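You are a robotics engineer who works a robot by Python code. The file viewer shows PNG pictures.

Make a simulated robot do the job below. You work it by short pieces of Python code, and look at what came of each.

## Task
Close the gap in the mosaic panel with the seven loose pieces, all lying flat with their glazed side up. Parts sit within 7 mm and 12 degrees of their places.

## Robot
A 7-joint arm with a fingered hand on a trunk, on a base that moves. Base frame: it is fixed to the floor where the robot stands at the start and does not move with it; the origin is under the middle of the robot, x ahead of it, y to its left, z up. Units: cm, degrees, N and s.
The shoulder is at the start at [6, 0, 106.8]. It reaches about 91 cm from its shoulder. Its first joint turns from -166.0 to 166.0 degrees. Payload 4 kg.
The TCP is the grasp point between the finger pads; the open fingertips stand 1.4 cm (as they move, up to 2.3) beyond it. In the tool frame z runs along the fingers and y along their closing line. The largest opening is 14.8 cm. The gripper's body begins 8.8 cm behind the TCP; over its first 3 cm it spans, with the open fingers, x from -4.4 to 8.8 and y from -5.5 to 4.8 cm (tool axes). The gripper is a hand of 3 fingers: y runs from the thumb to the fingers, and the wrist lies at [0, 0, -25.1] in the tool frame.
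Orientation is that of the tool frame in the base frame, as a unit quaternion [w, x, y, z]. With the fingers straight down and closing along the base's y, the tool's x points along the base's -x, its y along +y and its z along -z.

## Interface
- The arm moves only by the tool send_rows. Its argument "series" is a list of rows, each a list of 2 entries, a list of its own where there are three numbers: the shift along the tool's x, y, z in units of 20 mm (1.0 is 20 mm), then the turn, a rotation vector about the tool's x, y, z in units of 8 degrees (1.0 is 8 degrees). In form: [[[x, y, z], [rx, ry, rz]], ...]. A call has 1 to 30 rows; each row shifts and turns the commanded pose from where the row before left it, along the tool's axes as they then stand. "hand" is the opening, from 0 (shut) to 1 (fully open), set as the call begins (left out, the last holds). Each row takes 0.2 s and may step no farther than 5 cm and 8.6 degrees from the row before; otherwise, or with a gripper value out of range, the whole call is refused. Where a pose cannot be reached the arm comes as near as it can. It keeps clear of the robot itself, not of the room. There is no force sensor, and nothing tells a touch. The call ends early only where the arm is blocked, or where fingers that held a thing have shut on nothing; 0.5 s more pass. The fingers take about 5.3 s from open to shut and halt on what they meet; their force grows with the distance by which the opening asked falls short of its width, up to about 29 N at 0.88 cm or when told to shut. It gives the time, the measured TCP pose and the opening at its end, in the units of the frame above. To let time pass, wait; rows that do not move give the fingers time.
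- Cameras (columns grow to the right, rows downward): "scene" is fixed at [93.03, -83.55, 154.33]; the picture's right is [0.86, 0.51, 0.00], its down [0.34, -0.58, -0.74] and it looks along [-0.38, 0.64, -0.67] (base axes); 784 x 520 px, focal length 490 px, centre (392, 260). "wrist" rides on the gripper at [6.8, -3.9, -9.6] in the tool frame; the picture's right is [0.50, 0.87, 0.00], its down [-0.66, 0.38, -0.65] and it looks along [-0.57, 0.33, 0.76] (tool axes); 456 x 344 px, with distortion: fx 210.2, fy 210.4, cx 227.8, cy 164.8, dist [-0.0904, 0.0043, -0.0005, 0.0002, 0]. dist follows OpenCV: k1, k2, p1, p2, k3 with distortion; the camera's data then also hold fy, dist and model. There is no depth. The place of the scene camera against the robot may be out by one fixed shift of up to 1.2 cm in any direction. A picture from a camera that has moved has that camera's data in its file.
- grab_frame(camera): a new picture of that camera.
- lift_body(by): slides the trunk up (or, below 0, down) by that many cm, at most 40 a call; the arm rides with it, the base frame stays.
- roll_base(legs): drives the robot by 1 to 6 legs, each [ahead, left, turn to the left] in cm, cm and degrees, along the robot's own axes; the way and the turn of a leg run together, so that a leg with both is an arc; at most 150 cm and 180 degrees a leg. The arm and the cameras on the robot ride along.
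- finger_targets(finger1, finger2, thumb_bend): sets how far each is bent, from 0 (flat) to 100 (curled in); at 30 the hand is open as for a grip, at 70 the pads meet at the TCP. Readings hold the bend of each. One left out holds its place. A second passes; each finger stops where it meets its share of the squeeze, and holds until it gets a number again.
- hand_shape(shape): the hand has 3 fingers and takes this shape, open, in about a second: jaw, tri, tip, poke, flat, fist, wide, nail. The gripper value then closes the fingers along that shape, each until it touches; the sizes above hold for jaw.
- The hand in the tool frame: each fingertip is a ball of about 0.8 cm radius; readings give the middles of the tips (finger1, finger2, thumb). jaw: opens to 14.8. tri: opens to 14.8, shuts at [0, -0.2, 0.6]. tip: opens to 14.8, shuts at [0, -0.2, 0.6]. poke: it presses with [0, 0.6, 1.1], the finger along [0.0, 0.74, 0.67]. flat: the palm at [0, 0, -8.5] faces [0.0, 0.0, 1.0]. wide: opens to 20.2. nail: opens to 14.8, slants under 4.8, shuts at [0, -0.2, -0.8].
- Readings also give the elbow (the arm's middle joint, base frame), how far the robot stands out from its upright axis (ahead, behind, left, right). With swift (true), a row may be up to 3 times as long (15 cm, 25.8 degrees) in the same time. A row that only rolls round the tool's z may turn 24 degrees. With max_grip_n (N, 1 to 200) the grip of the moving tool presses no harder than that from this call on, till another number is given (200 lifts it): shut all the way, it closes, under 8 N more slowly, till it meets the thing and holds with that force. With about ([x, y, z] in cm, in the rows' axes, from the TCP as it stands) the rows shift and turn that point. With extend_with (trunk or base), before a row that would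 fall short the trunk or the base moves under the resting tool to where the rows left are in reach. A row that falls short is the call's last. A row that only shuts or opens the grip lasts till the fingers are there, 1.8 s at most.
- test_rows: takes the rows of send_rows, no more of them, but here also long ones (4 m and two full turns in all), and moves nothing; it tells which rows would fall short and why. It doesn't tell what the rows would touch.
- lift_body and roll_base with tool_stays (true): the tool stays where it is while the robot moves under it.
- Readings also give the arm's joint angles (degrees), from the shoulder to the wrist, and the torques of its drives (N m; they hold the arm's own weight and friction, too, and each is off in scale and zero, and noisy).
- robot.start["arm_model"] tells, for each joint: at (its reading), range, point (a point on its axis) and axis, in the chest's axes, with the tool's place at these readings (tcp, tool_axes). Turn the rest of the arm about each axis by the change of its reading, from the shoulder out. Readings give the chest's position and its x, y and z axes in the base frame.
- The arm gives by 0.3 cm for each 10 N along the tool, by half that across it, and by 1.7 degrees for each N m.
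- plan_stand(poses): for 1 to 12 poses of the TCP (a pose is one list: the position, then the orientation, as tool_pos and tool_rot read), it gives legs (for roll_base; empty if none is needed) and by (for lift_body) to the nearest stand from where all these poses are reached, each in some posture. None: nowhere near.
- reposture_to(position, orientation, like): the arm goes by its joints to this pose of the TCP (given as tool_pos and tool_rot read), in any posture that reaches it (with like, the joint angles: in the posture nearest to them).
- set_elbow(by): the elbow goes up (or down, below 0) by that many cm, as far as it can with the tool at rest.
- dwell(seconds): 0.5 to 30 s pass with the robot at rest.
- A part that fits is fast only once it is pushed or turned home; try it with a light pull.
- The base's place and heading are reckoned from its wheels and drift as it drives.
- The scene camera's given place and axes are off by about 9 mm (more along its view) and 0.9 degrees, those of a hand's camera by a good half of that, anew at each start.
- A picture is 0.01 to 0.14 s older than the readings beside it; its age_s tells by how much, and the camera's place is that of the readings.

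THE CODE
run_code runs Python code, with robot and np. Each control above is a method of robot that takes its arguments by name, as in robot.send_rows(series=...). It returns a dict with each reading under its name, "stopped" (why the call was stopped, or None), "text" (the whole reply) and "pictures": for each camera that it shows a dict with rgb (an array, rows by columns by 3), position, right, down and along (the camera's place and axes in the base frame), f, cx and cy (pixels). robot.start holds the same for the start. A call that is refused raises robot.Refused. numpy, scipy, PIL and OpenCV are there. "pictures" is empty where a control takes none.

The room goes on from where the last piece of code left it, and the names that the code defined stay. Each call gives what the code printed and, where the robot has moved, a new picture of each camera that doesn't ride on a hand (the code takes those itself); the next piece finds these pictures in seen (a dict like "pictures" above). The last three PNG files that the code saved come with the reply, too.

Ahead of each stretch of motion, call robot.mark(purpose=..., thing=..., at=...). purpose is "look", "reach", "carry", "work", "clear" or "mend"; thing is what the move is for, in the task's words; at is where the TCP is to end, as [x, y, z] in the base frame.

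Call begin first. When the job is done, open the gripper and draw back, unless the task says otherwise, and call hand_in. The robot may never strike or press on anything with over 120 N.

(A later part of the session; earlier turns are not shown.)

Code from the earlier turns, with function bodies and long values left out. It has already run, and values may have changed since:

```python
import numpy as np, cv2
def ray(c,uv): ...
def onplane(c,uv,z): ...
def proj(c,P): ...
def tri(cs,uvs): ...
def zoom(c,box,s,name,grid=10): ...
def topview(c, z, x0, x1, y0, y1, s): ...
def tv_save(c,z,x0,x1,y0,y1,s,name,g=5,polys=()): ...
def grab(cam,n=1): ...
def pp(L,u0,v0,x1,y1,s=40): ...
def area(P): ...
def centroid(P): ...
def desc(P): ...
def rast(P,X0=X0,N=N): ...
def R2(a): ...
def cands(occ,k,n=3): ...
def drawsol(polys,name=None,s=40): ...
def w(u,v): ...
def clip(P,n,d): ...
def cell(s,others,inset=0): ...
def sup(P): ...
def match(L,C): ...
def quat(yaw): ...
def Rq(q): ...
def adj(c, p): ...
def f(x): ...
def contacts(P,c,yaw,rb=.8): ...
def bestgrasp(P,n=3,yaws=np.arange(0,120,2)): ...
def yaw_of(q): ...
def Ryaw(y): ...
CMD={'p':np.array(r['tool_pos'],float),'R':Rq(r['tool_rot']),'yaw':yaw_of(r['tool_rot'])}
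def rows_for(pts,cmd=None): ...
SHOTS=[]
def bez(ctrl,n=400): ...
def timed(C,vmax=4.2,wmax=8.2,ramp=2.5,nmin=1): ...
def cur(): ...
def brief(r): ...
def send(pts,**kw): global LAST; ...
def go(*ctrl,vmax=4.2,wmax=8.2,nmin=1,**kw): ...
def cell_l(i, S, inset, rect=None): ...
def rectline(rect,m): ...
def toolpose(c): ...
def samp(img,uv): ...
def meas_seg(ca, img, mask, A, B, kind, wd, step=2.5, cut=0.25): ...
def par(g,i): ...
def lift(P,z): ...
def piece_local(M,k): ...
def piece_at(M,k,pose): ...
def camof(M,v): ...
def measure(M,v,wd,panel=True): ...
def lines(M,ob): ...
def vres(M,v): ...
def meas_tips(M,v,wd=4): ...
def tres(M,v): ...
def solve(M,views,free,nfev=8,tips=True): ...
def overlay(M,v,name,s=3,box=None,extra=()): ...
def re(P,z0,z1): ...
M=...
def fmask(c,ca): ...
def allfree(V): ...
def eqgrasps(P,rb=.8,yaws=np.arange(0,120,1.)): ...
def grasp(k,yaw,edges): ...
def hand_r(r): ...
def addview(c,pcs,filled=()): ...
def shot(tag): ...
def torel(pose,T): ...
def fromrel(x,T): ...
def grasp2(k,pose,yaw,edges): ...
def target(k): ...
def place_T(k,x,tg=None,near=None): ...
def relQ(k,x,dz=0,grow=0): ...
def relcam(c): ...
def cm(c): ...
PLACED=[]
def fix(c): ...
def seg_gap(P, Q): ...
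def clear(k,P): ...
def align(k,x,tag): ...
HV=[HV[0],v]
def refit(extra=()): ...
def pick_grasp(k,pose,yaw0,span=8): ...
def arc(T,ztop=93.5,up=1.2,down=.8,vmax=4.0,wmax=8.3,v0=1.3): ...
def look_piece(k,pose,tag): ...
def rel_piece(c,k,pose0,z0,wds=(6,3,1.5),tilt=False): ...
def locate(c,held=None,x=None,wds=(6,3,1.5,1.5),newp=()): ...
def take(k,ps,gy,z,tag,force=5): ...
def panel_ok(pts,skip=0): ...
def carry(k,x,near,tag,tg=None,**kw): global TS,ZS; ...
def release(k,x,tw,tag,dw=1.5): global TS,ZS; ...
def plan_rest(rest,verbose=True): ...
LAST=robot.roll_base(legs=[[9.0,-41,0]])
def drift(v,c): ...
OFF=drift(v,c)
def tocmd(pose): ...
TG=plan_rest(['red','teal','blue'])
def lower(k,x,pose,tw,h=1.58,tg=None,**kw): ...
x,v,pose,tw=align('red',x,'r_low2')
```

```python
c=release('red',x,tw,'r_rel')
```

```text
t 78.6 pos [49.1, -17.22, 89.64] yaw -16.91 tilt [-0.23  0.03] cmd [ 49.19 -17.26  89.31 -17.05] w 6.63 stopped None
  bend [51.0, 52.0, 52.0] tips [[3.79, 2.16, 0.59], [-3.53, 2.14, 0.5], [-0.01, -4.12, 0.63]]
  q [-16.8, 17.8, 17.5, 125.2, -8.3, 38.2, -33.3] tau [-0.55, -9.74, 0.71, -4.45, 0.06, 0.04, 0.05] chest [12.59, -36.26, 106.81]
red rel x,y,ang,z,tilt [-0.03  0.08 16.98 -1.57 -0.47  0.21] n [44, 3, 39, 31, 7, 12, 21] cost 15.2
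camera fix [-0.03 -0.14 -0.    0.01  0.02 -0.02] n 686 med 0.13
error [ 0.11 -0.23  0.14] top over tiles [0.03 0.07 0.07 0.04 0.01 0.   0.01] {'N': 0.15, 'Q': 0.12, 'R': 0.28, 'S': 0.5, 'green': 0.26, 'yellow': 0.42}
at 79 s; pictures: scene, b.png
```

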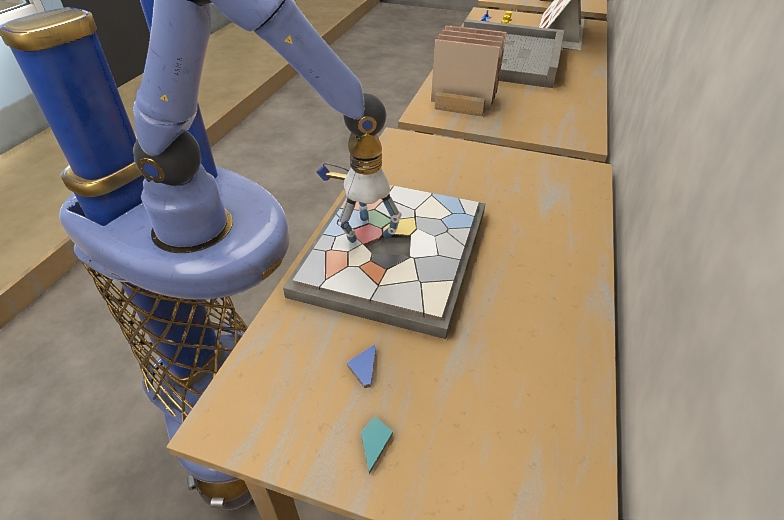

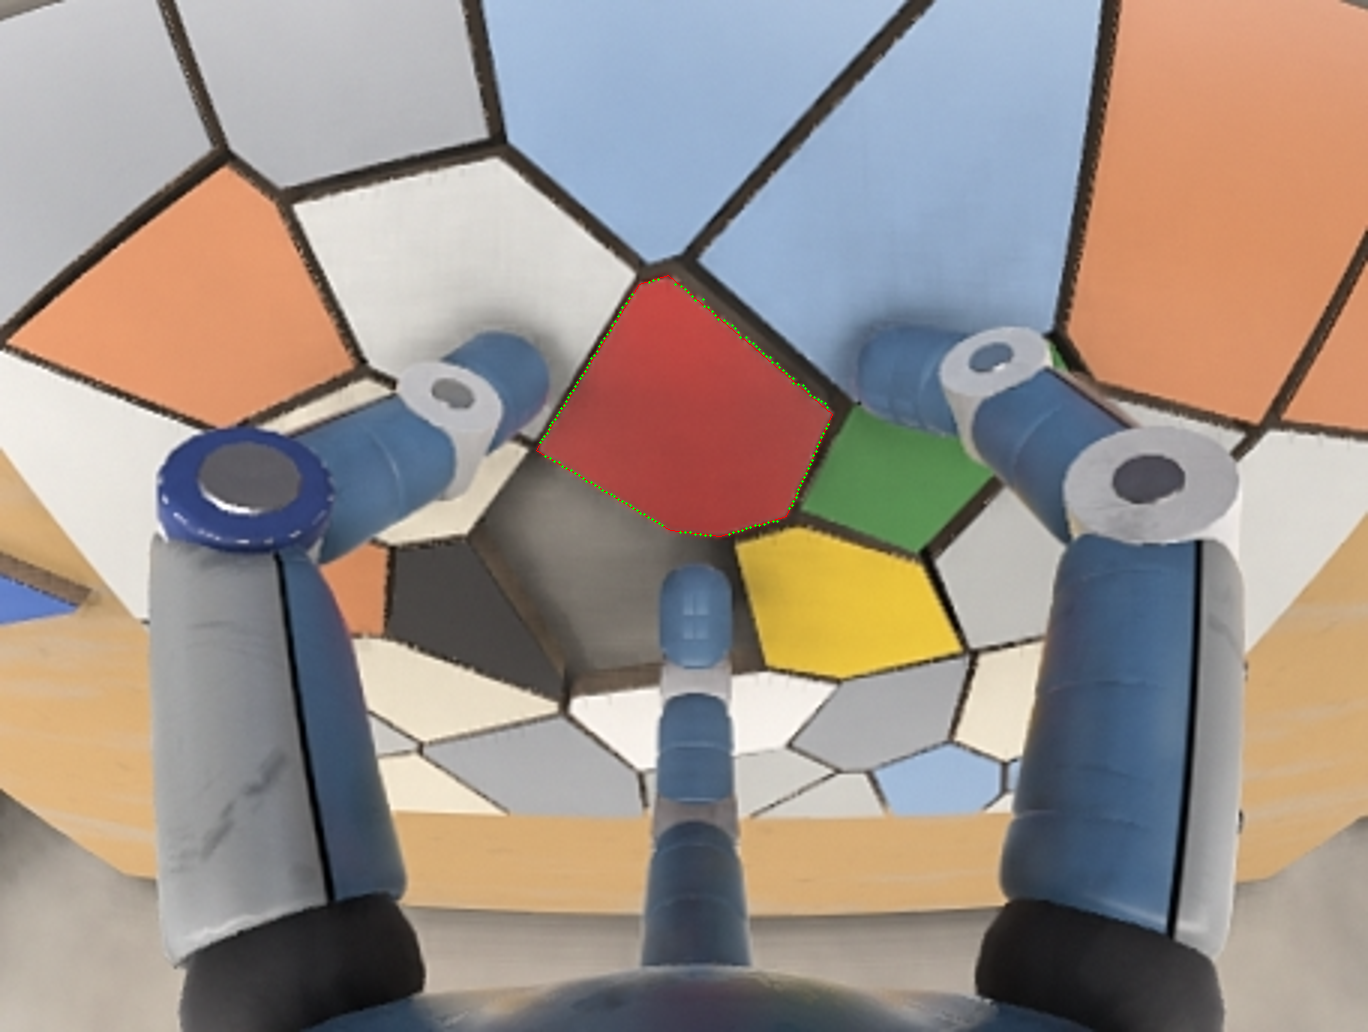

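```python
PLACED.append('red')
v=locate(c,newp=['red']); v['moved']=True; HV.append(v); refit(); TG=plan_rest(['teal','blue'])
pe=tocmd(M['p_teal'])+[.1,.08,0]; gc,gr,gy=pick_grasp('teal',pe,-49,span=3)
robot.mark(purpose='reach',thing='teal loose piece',at=[float(gc[0]),float(gc[1]),85.6])
pts=arc([gc[0],gc[1],87.3,gy],ztop=92.5,up=.8,down=2); assert panel_ok(pts,1)
send(pts,hand=hand_r(gr+.8)); ZS,TS=.3,3
x,ps,ztop=look_piece('teal',pe,'t_hov')
```

```text
camera fix [-0.03 -0.14 -0.    0.02  0.02 -0.02] n 839 med 0.13
refit [87.82 84.81] [0.154 0.149] [ 54.72 -15.9   13.12  14.46  17.95] [0.1, 0.12, 0.13, 0.12, 0.17, 0.11, 0.15, 0.15, 0.15, 0.12, 0.13, 0.13, 0.12, 0.12] {'white': [0.08, 0.09, -2.02], 'black': [0.02, -0.03, 0.0], 'green': [-0.07, -0.21, -1.55], 'yellow': [0.05, 0.03, 1.15], 'red': [0.12, -0.22, 0.37]}
{'teal': [0.19, -0.01, -0.0], 'blue': [0.06, -0.02, -0.01]}
[('teal', 'N', 0.37), ('teal', 'Q', 0.51), ('teal', 'black', 0.24), ('teal', 'red', 0.25), ('blue', 'K', 0.82), ('blue', 'white', 0.24), ('blue', 'black', 0.31), ('blue', 'yellow', 0.29), ('blue', 'red', 0.26), ('blue', 'teal', 0.26)]
teal grasp yaw -49.0 [ 73.68 -52.9 ] r 2.98 [[21.5, -20.9, -3.4], [1.0, 2.7, 0.7], [0.0, 3.0, 2.0]]
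lowest near the panel 90.98 16 rows
t 82.2 pos [73.61, -52.82, 87.55] yaw -49.03 tilt [-0.51 -0.02] cmd [ 73.68 -52.9   87.3  -49.  ] w 5.91 stopped None
  bend [54.0, 54.0, 54.0] tips [[3.26, 1.9, 0.61], [-3.33, 1.92, 0.59], [0.05, -3.87, 0.64]]
  q [17.4, 49.3, 1.9, 71.5, -1.9, 59.6, -56.5] tau [-1.03, -18.61, 0.2, -5.68, 0.06, -0.02, 0.08] chest [12.61, -36.28, 106.81]
teal rel x,y,ang,z,tilt [  0.71  -0.07 335.94  -2.62   0.     0.  ] n [28, 31, 42, 54] cost 8.4
pose [ 74.09 -53.49 286.94] expected [ 74.06 -53.29 286.95] top 84.68
at 82 s; pictures: scene, a.png
```

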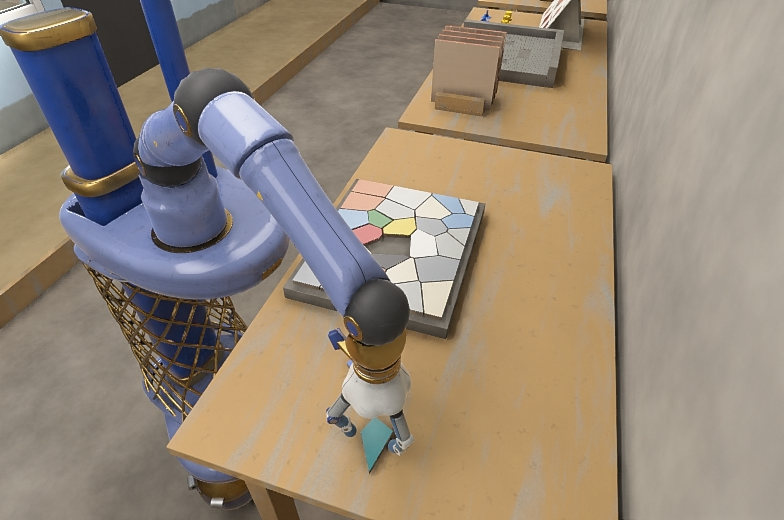

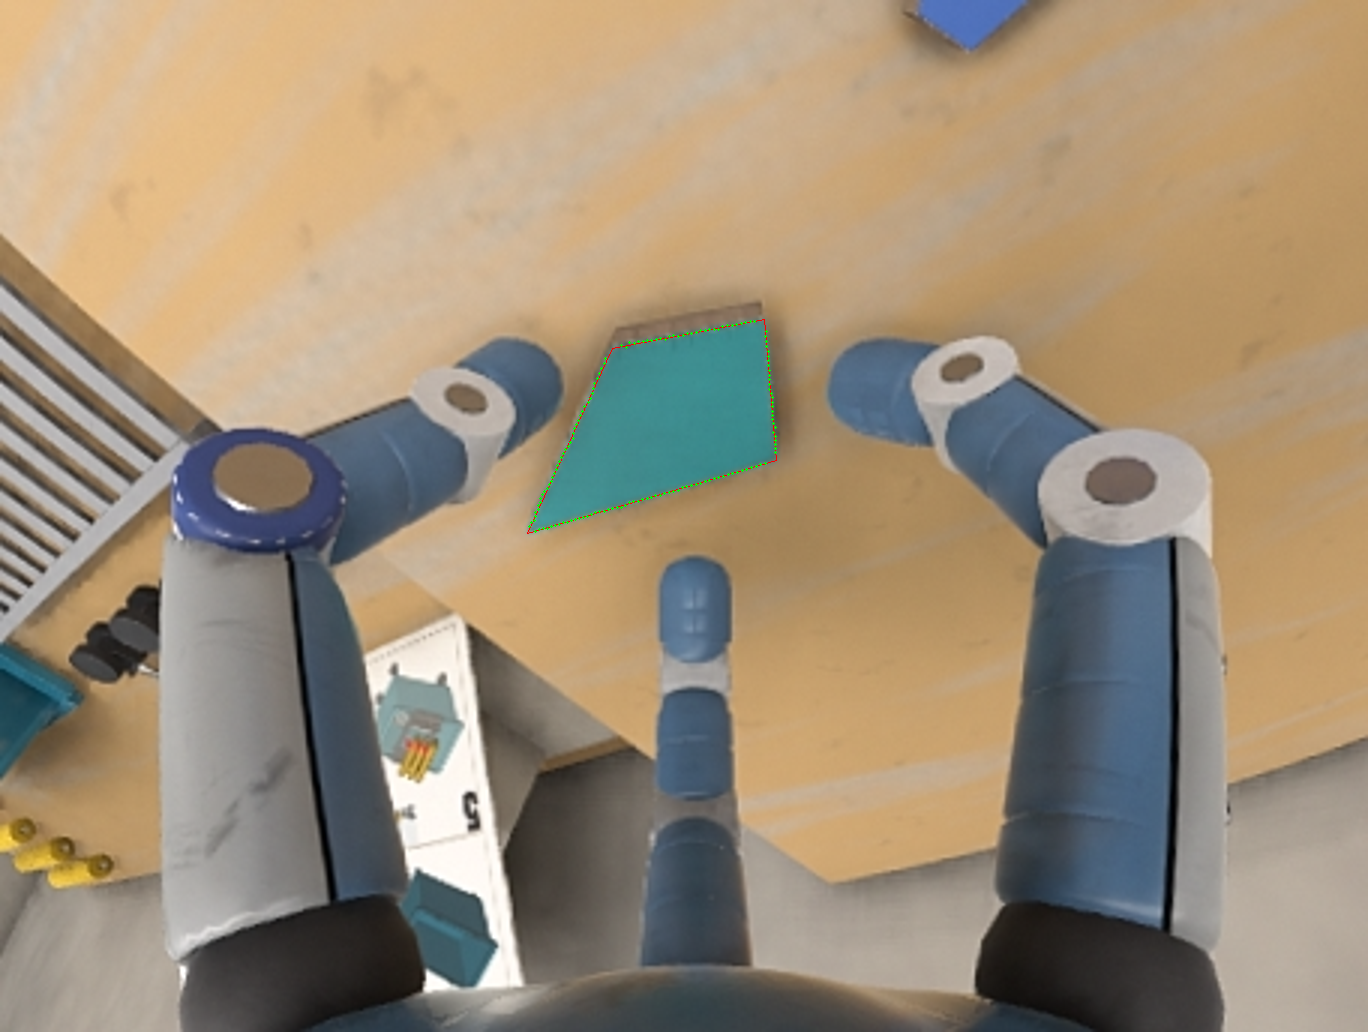

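```python
x=take('teal',.8*ps+.2*pe,-49,85.53,'t_grip',force=5)
```

```text
teal grasp yaw -49.0 [ 73.7  -53.06] r 2.98 [[21.5, -20.9, -3.4], [1.0, 2.7, 0.7], [0.0, 3.0, 2.0]]
t 83.2 pos [73.63, -52.95, 85.82] yaw -49.03 tilt [-0.51 -0.02] cmd [ 73.7  -53.06  85.53 -49.  ] w 5.91 stopped None
  bend [54.0, 54.0, 54.0] tips [[3.26, 1.9, 0.61], [-3.33, 1.92, 0.59], [0.05, -3.87, 0.64]]
  q [17.5, 50.8, 1.9, 71.9, -1.9, 57.7, -56.6] tau [-0.1, -18.9, 0.15, -5.48, 0.05, -0.03, 0.02] chest [12.61, -36.27, 106.82]
teal rel x,y,ang,z,tilt [  0.59  -0.02 335.85  -0.95  -0.     0.  ] n [29, 34, 43, 59] cost 10.2
NOT CLOSING [[  2.91140544  21.57736727   1.03192513   0.        ]
 [  2.9722771  -20.82750131   2.57470379   3.        ]
 [  3.03482612  -3.25706884   0.63246074   2.        ]]
at 83 s; pictures: scene, a.png
```

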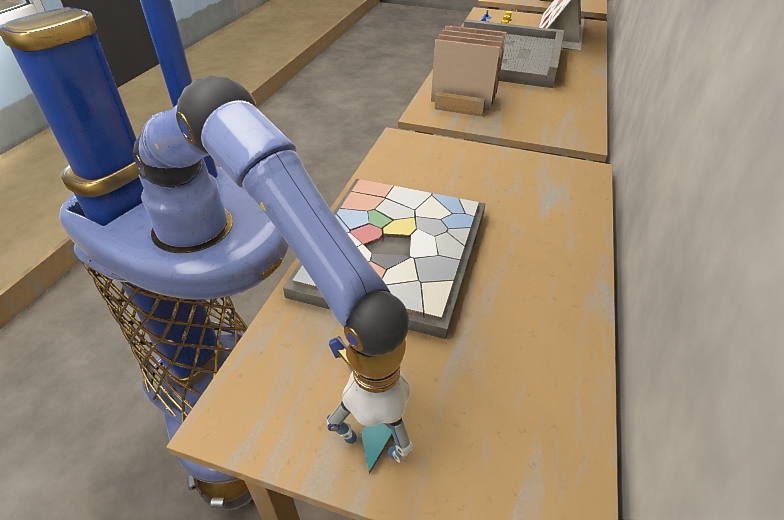

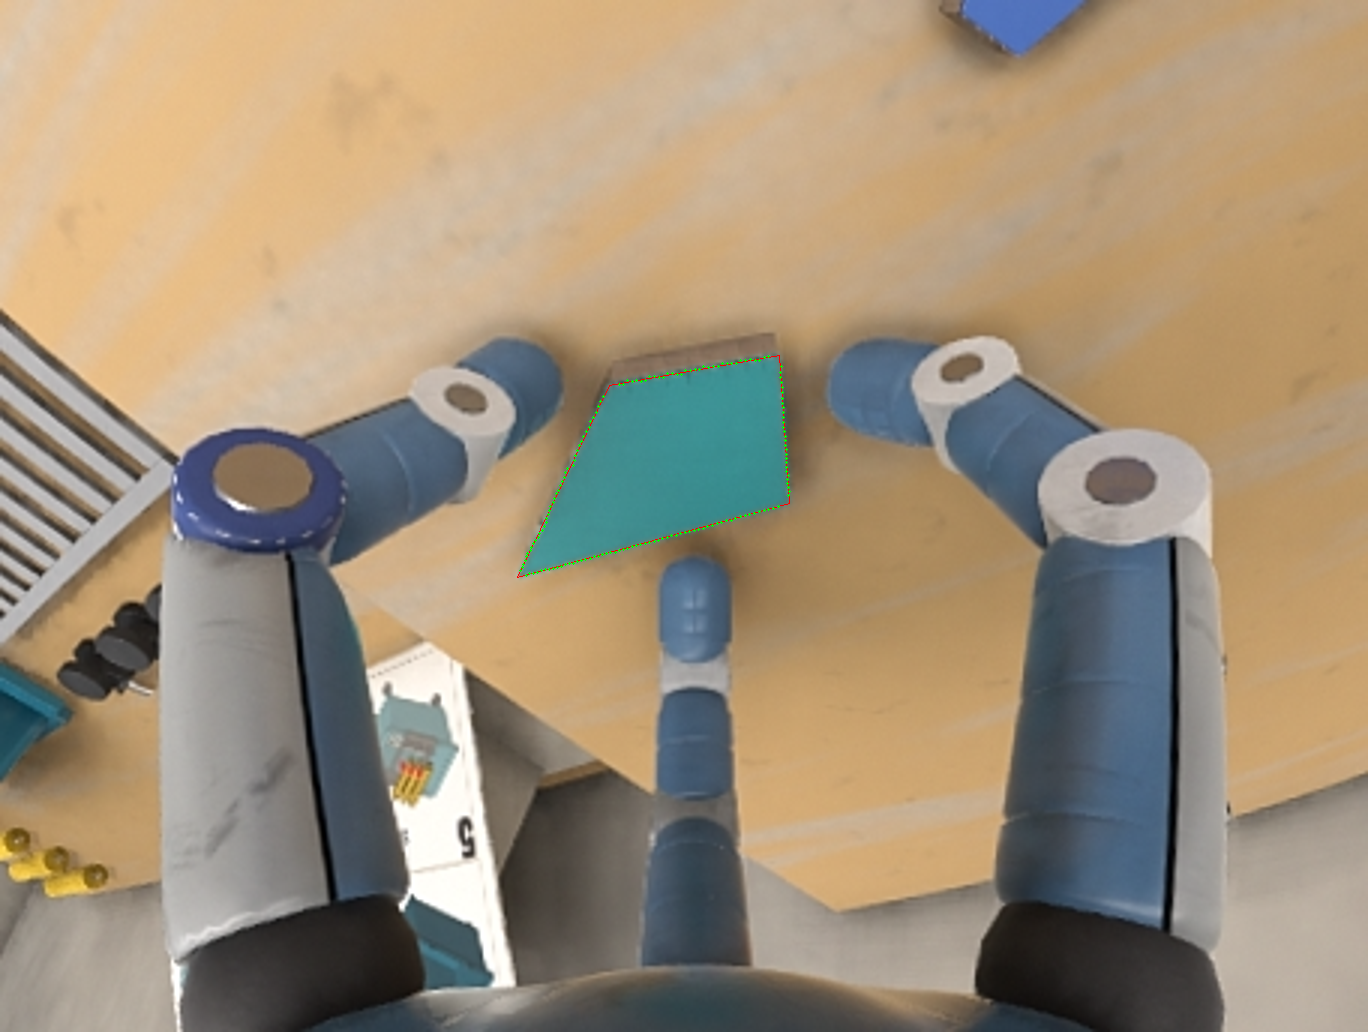

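```python
T=cur()+[0,0,-.16,0]
send([T]*6,hand=0,max_grip_n=5)
c=shot('t_grip'); x,im=rel_piece(c,'teal',x[:3],-.8,wds=(5,3,1.5)); im.save('a.png')
print(contacts(piece_at(M,'teal',x[:3]),np.zeros(2),0).round(2),[round(float(np.hypot(*t[:2])),2) for t in LAST['fingertips']])
for s in SHOTS[-8:]: print(s['tag'],(toolpose(s)[0]-s['cmd'][:3]).round(2),(np.array(s['read']['tool_pos'])-s['cmd'][:3]).round(2),np.degrees(toolpose(s)[1][:2,2]).round(2))
```

```text
t 84.5 pos [73.61, -53.03, 85.57] yaw -49.03 tilt [-0.51 -0.02] cmd [ 73.7  -53.06  85.37 -49.  ] w 4.05 stopped None
  bend [59.0, 60.0, 59.0] tips [[2.49, 1.42, 0.46], [-2.35, 1.34, 0.55], [0.03, -2.81, 0.59]]
  q [17.5, 51.0, 1.9, 71.9, -1.9, 57.5, -56.6] tau [-0.47, -18.23, 0.2, -5.9, 0.05, 0.09, 0.05] chest [12.6, -36.27, 106.81]
teal rel x,y,ang,z,tilt [  0.53   0.07 335.77  -0.69   0.    -0.  ] n [7, 35, 14, 42] cost 11.4
[[  3.03  21.66   0.97   0.  ]
 [  3.01 -20.75   2.68   3.  ]
 [  2.94  -3.18   0.69   2.  ]] [2.87, 2.71, 2.81]
r_hov2 [-0.17 -0.05  0.02] [-0.17  0.02  0.09] [-0.15  0.06]
r_hov3 [-0.17 -0.05  0.02] [-0.17  0.02  0.09] [-0.15  0.06]
r_low [-0.21 -0.07  0.04] [-0.17 -0.05  0.12] [-0.13  0.11]
r_low2 [-0.01  0.03  0.23] [-0.1   0.05  0.35] [-0.16  0.13]
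r_rel [0.   0.01 0.21] [-0.09  0.04  0.33] [-0.14  0.09]
t_hov [-0.11 -0.02  0.15] [-0.07  0.08  0.25] [-0.32  0.08]
t_grip0 [-0.04 -0.04  0.17] [-0.07  0.11  0.29] [-0.3  -0.08]
t_grip [-0.14  0.03  0.21] [-0.09  0.03  0.2 ] [-0.27 -0.03]
at 85 s; pictures: scene, a.png
```

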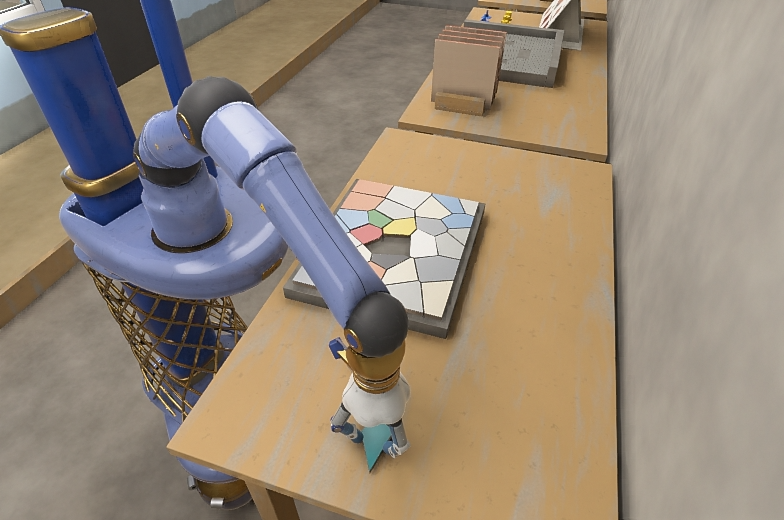

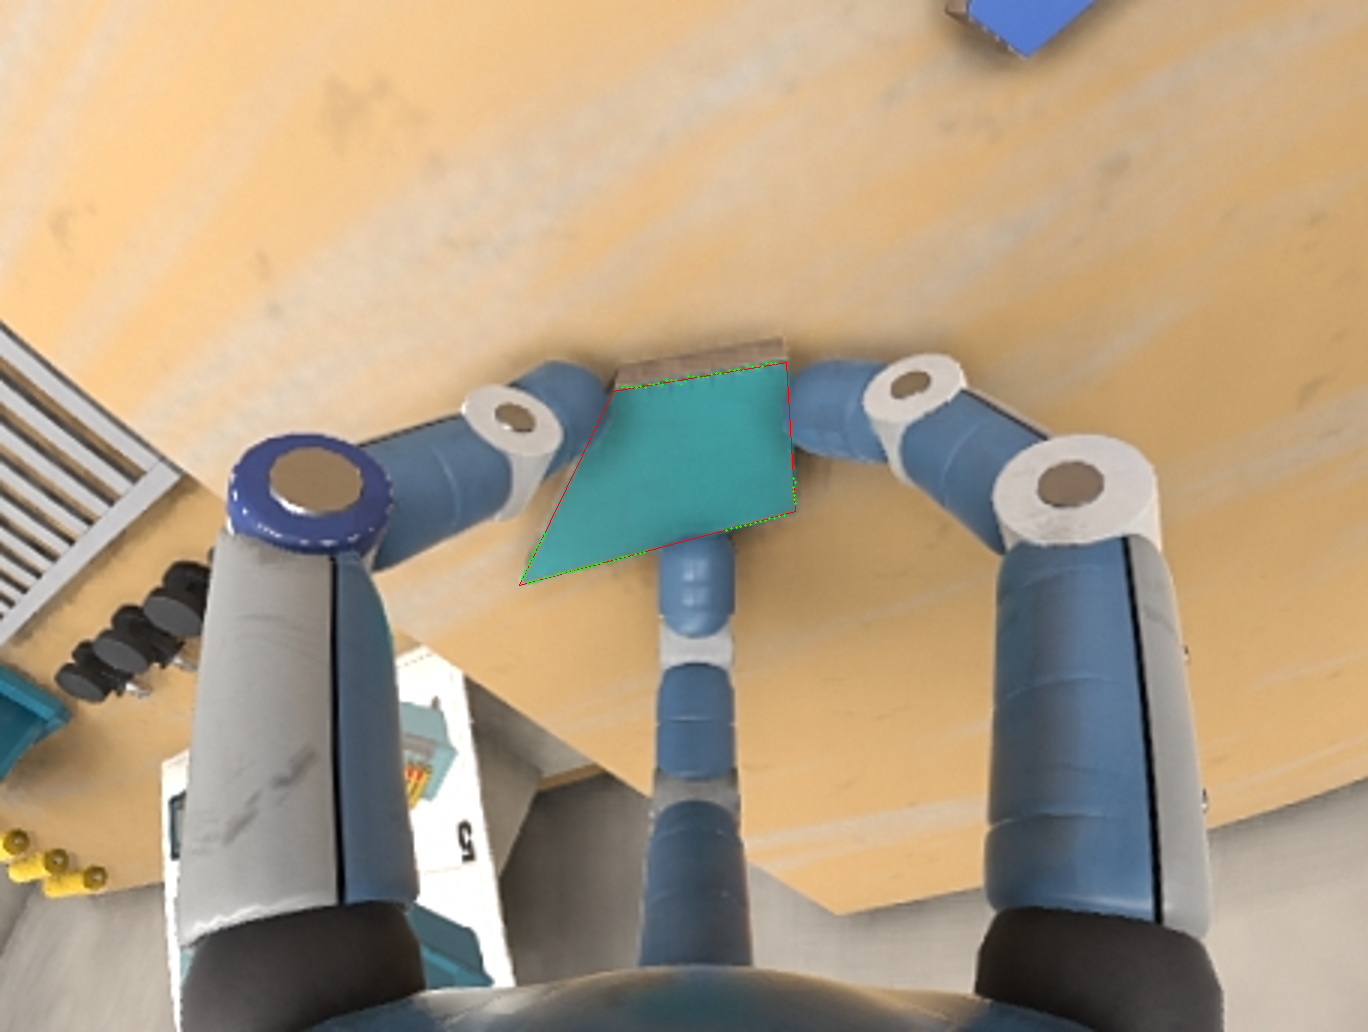

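```python
CMD['p']=CMD['p']+[0,0,.12]; x[3]=-.74
x,v,pose,tw=carry('teal',x,24,'t_hov2',tg=TG['teal']+[.08,-.03,0],up=3)
```

```text
[ 53.33384339 -19.63042391  90.5         24.03457438]
lowest near the panel 90.5 18 rows
t 88.6 pos [53.37, -19.7, 90.56] yaw 23.65 tilt [-0.07 -0.25] cmd [ 53.33 -19.63  90.5   24.03] w 3.97 stopped None
  bend [59.0, 60.0, 59.0] tips [[2.49, 1.42, 0.46], [-2.37, 1.27, 0.59], [0.03, -2.81, 0.59]]
  q [-4.4, 20.6, 25.1, 119.6, -13.0, 42.5, -76.2] tau [0.07, -11.2, 1.22, -4.9, 0.13, 0.02, 0.01] chest [12.6, -36.26, 106.82]
teal rel x,y,ang,z,tilt [  0.51   0.06 334.86  -0.71   0.45  -0.39] n [7, 35, 13, 43] cost 19.3
camera fix [-0.11 -0.1   0.02 -0.01 -0.08  0.05] n 864 med 0.16
TCP by sight [ 53.48 -20.11  90.5 ] over tiles 2.68 piece error [ 0.27 -0.24 -1.22] top over tiles [1.98 1.95 1.95 1.98]
clearance {'N': 0.18, 'Q': 0.61, 'black': -0.1, 'red': 0.38}
at 89 s; pictures: scene, a.png
```

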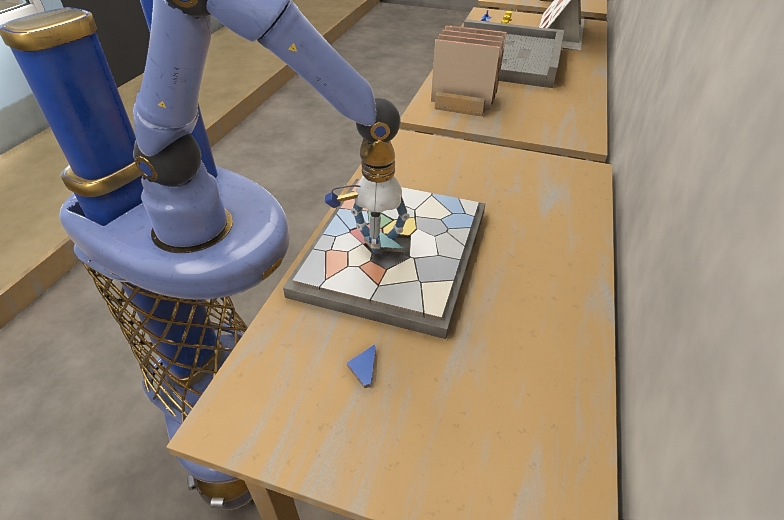

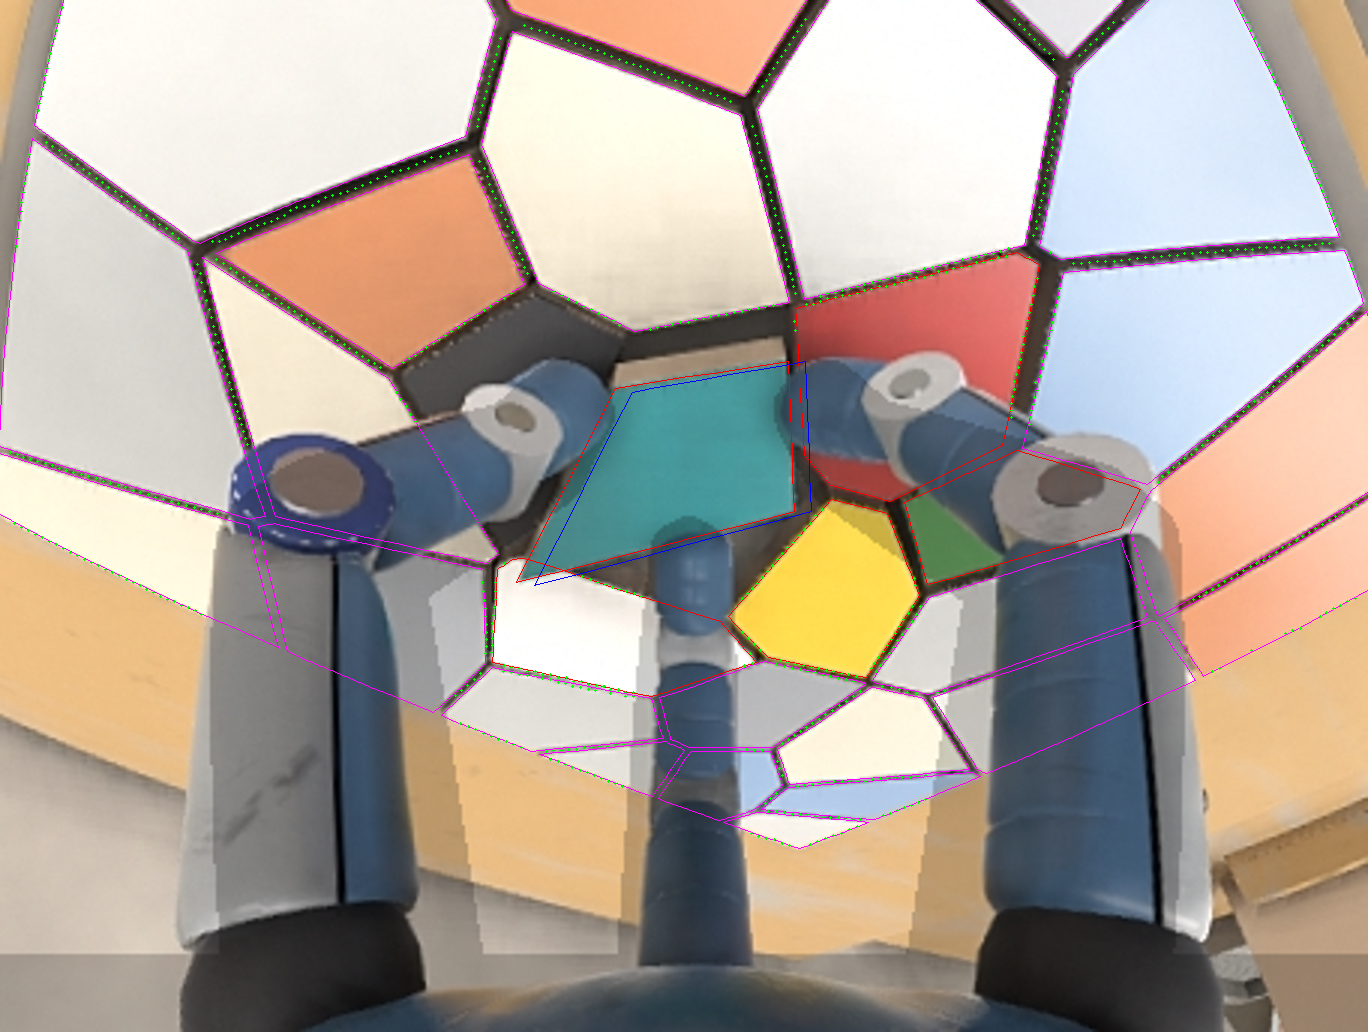

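```python
tgt=TG['teal']+[-.02,-.03,0]
lower('teal',x,pose,tw,h=1.57,tg=tgt,max_grip_n=3.5)
x,v,pose,tw=align('teal',x,'t_low')
```

```text
residual [ 0.06 -0.03  0.02] step [-0.06  0.15 -1.11  1.22]
t 89.7 pos [53.34, -19.42, 89.47] yaw 24.96 tilt [-0.04 -0.36] cmd [ 53.28 -19.48  89.39  25.26] w 3.98 stopped None
  bend [59.0, 60.0, 59.0] tips [[2.49, 1.42, 0.46], [-2.37, 1.27, 0.59], [0.03, -2.81, 0.59]]
  q [-5.1, 22.1, 24.8, 119.9, -14.4, 40.9, -75.9] tau [-0.85, -9.92, 0.81, -3.96, 0.01, -0.05, 0.07] chest [12.58, -36.27, 106.82]
teal rel x,y,ang,z,tilt [  0.49   0.03 334.56  -0.66  -0.03  -0.38] n [7, 35, 13, 43] cost 15.1
camera fix [-0.15 -0.05  0.05  0.05  0.08 -0.06] n 839 med 0.15
TCP by sight [ 53.44 -19.98  89.42] over tiles 1.60 piece error [ 0.22 -0.14 -0.33] top over tiles [0.93 0.93 0.95 0.97]
clearance {'N': 0.26, 'Q': 0.56, 'black': 0.09, 'red': 0.32}
at 90 s; pictures: scene, a.png
```

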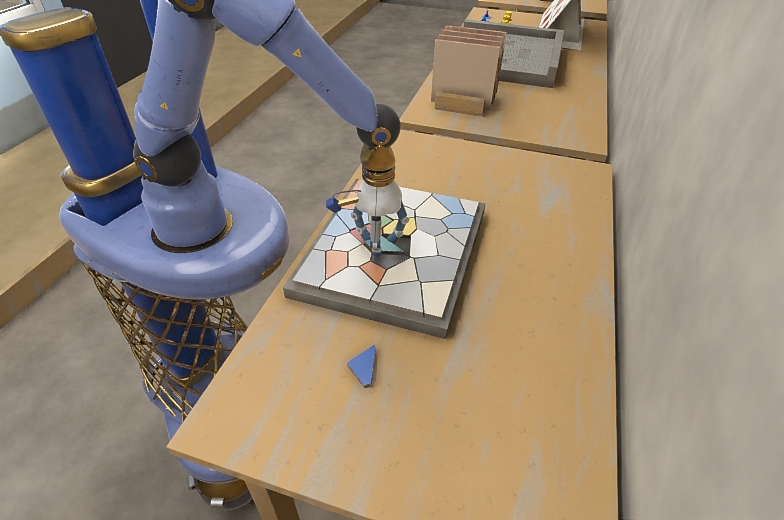

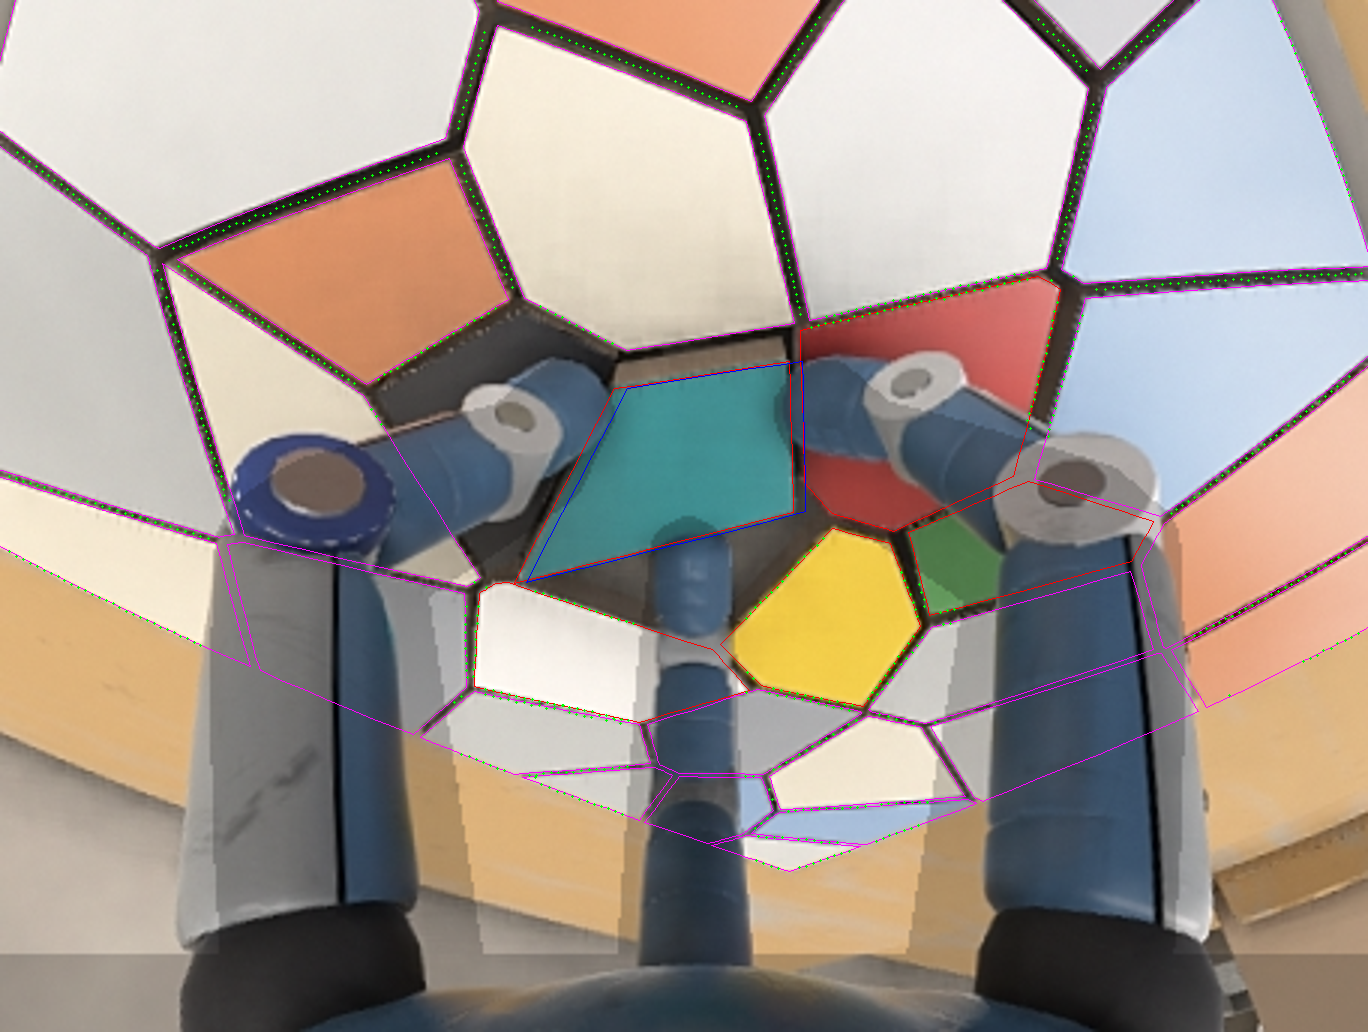

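```python
go(cur()+[-.05,.08,.03,.2],nmin=1)
x,v,pose,tw=align('teal',x,'t_low2')
```

```text
t 90.2 pos [53.31, -19.39, 89.49] yaw 25.29 tilt [-0.09 -0.14] cmd [ 53.23 -19.4   89.42  25.46] w 3.97 stopped None
  bend [59.0, 60.0, 59.0] tips [[2.54, 1.37, 0.65], [-2.37, 1.27, 0.59], [0.03, -2.81, 0.59]]
  q [-4.9, 22.1, 25.0, 119.9, -14.2, 40.9, -76.5] tau [-0.59, -9.16, 1.68, -3.92, 0.31, -0.19, 0.02] chest [12.57, -36.29, 106.82]
teal rel x,y,ang,z,tilt [  0.48   0.   335.14  -0.63   0.03  -0.07] n [7, 35, 13, 42] cost 14.7
camera fix [-0.04 -0.02 -0.01  0.06 -0.08  0.09] n 843 med 0.15
TCP by sight [ 53.41 -19.95  89.43] over tiles 1.61 piece error [ 0.19 -0.14  0.64] top over tiles [0.98 0.99 0.99 0.97]
clearance {'N': 0.23, 'Q': 0.56, 'black': 0.12, 'red': 0.32}
at 90 s; pictures: scene, a.png
```

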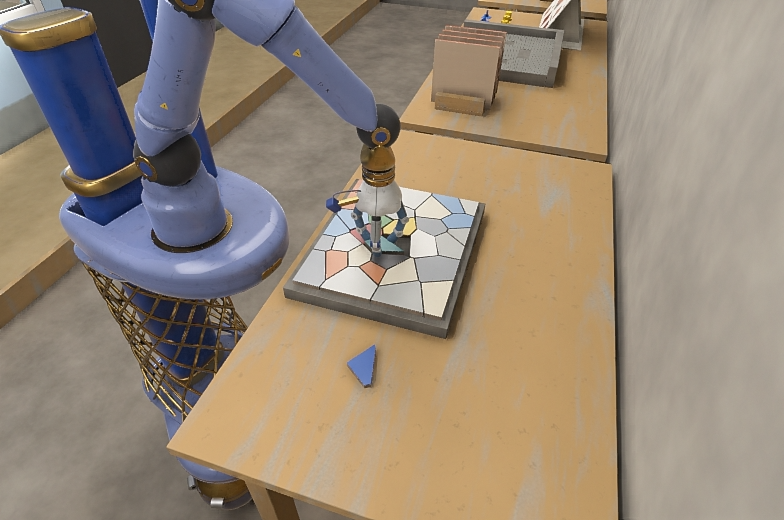

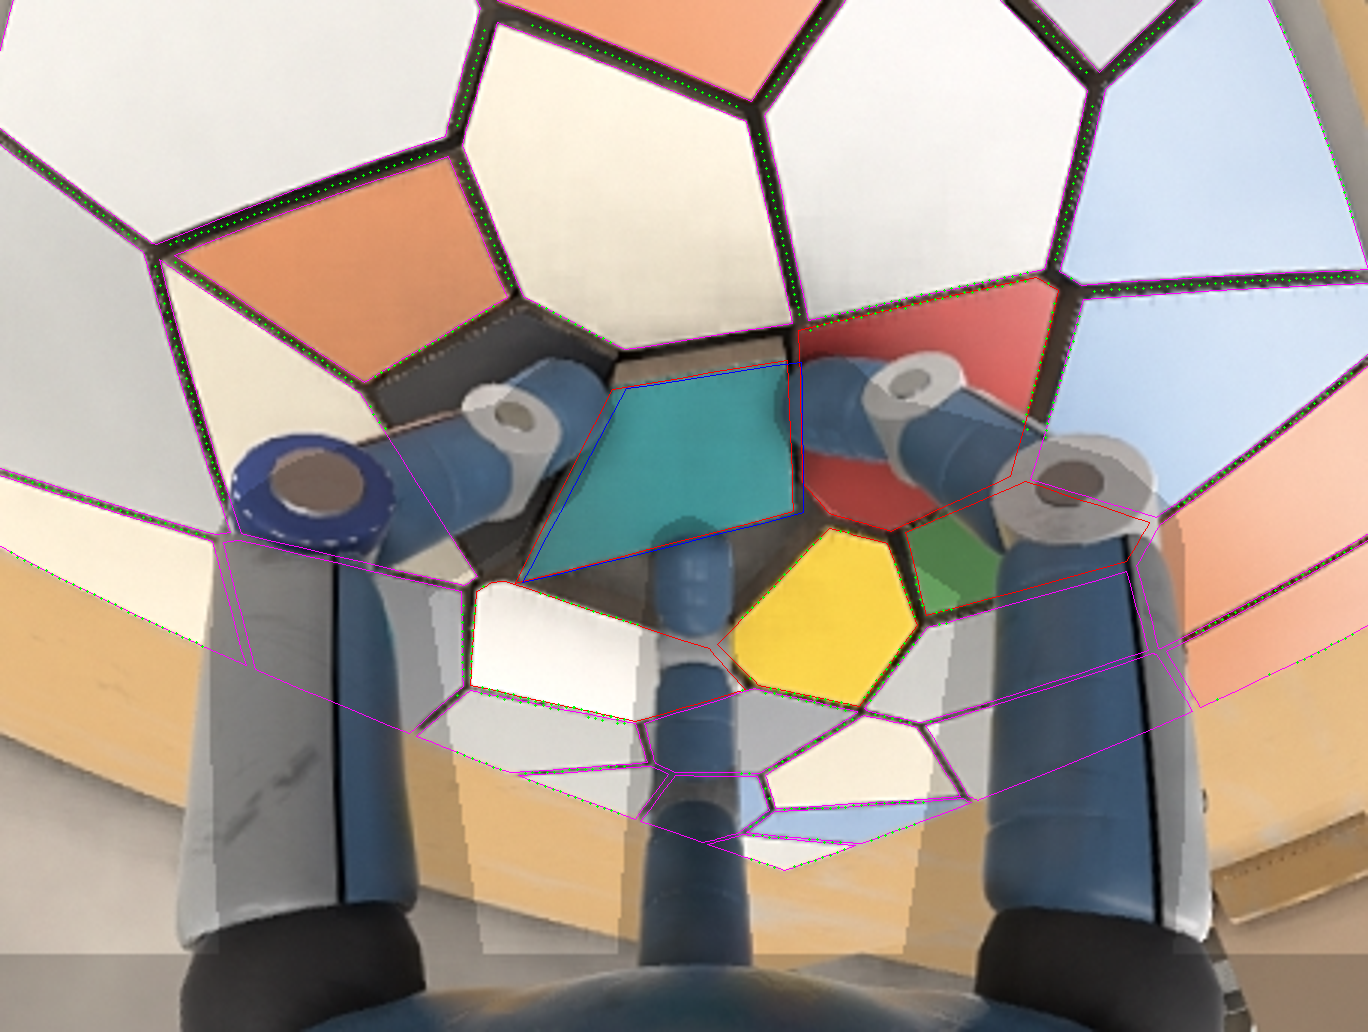

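```python
c=release('teal',x,tw,'t_rel',dw=1.3)
```

```text
t 91.7 pos [53.3, -19.45, 89.53] yaw 25.29 tilt [-0.09 -0.14] cmd [ 53.23 -19.4   89.42  25.46] w 5.6 stopped None
  bend [55.0, 56.0, 54.0] tips [[3.22, 1.88, 0.43], [-3.0, 1.69, 0.59], [0.0, -3.68, 0.6]]
  q [-4.9, 22.1, 25.0, 119.9, -14.2, 41.0, -76.5] tau [-0.39, -9.42, 1.37, -3.98, 0.17, 0.19, 0.02] chest [12.59, -36.27, 106.82]
teal rel x,y,ang,z,tilt [  0.33  -0.03 337.74  -1.51  -0.05  -0.75] n [30, 26, 45, 58] cost 22.2
camera fix [-0.04 -0.03 -0.01  0.05 -0.05  0.05] n 846 med 0.16
error [ 0.07 -0.18  3.3 ] top over tiles [0.05 0.03 0.05 0.11] {'N': 0.04, 'Q': 0.56, 'black': 0.08, 'red': 0.18}
at 92 s; pictures: scene, b.png
```

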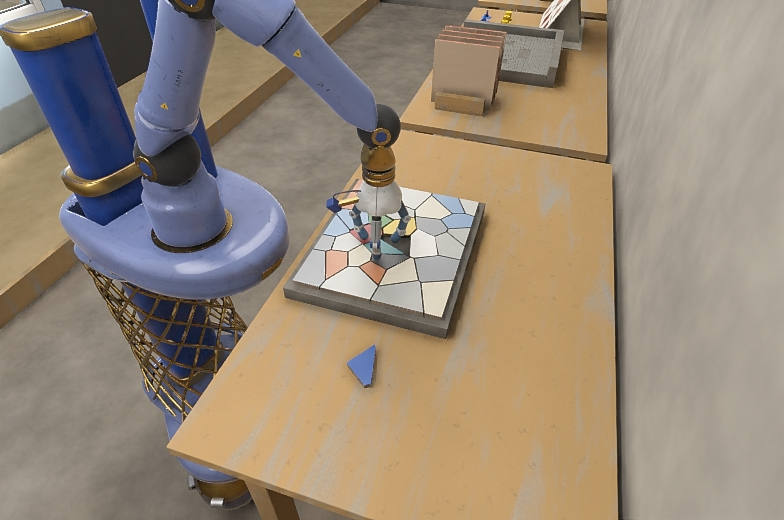

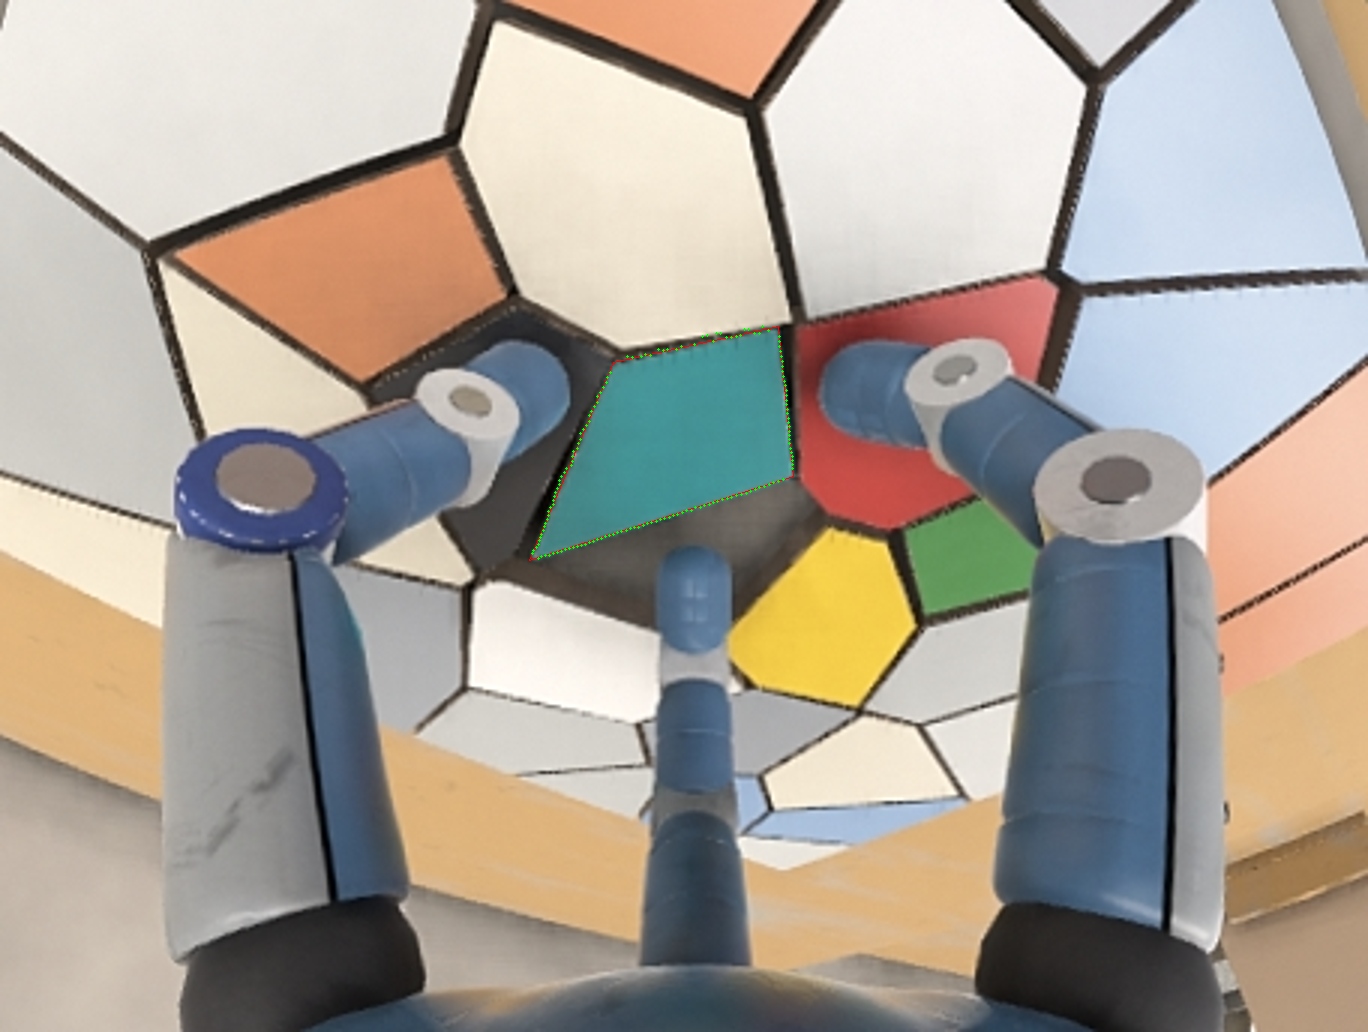

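```python
PLACED.append('teal')
v=locate(c,newp=['teal','red','yellow','white'],wds=(4,2,1.5,1.2)); print({k:(M['q_'+k]-target(k)).round(2).tolist() for k in PLACED}); TG=plan_rest(['blue'])
pe=tocmd(M['p_blue'])+[.1,0,0]; gc,gr,gy=pick_grasp('blue',pe,-7,span=3)
robot.mark(purpose='reach',thing='blue loose piece',at=[float(gc[0]),float(gc[1]),85.6])
pts=arc([gc[0],gc[1],87.3,gy],ztop=92.5,up=1.2,down=2.6); assert panel_ok(pts,1)
send(pts); ZS,TS=.3,3
x,ps,ztop=look_piece('blue',pe,'b_hov')
```

```text
camera fix [-0.04 -0.03 -0.01  0.06 -0.05  0.06] n 972 med 0.16
{'white': [0.1, 0.08, -2.02], 'black': [0.02, -0.03, 0.0], 'green': [-0.07, -0.21, -1.55], 'yellow': [0.07, 0.02, 0.85], 'red': [0.13, -0.23, 0.14], 'teal': [0.09, -0.13, 3.36]}
{'blue': [0.03, 0.05, 0.49]}
[('blue', 'K', 0.87), ('blue', 'white', 0.21), ('blue', 'black', 0.41), ('blue', 'yellow', 0.24), ('blue', 'red', 0.23), ('blue', 'teal', 0.21)]
blue grasp yaw -6.0 [ 64.98 -43.72] r 2.78 [[-16.7, -2.3, 17.4], [2.5, 3.5, 2.6], [1.0, 4.0, 2.0]]
lowest near the panel 91.24 12 rows
t 94.4 pos [64.81, -43.7, 87.27] yaw -6.07 tilt [-0.57  0.03] cmd [ 64.98 -43.72  87.3   -6.  ] w 5.23 stopped None
  bend [55.0, 56.0, 55.0] tips [[3.03, 1.75, 0.59], [-3.0, 1.69, 0.59], [-0.03, -3.42, 0.61]]
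  q [17.8, 34.2, 11.8, 101.6, -9.4, 45.7, -85.4] tau [-0.54, -15.01, 0.81, -4.79, -0.02, -0.03, 0.09] chest [12.6, -36.27, 106.82]
blue rel x,y,ang,z,tilt [  0.34   0.08 137.61  -2.41  -0.    -0.  ] n [0, 25, 27, 1, 60] cost 5.6
pose [ 65.32 -43.68 131.61] expected [ 65.3  -43.74 131.32] top 84.89
at 94 s; pictures: scene, a.png
```

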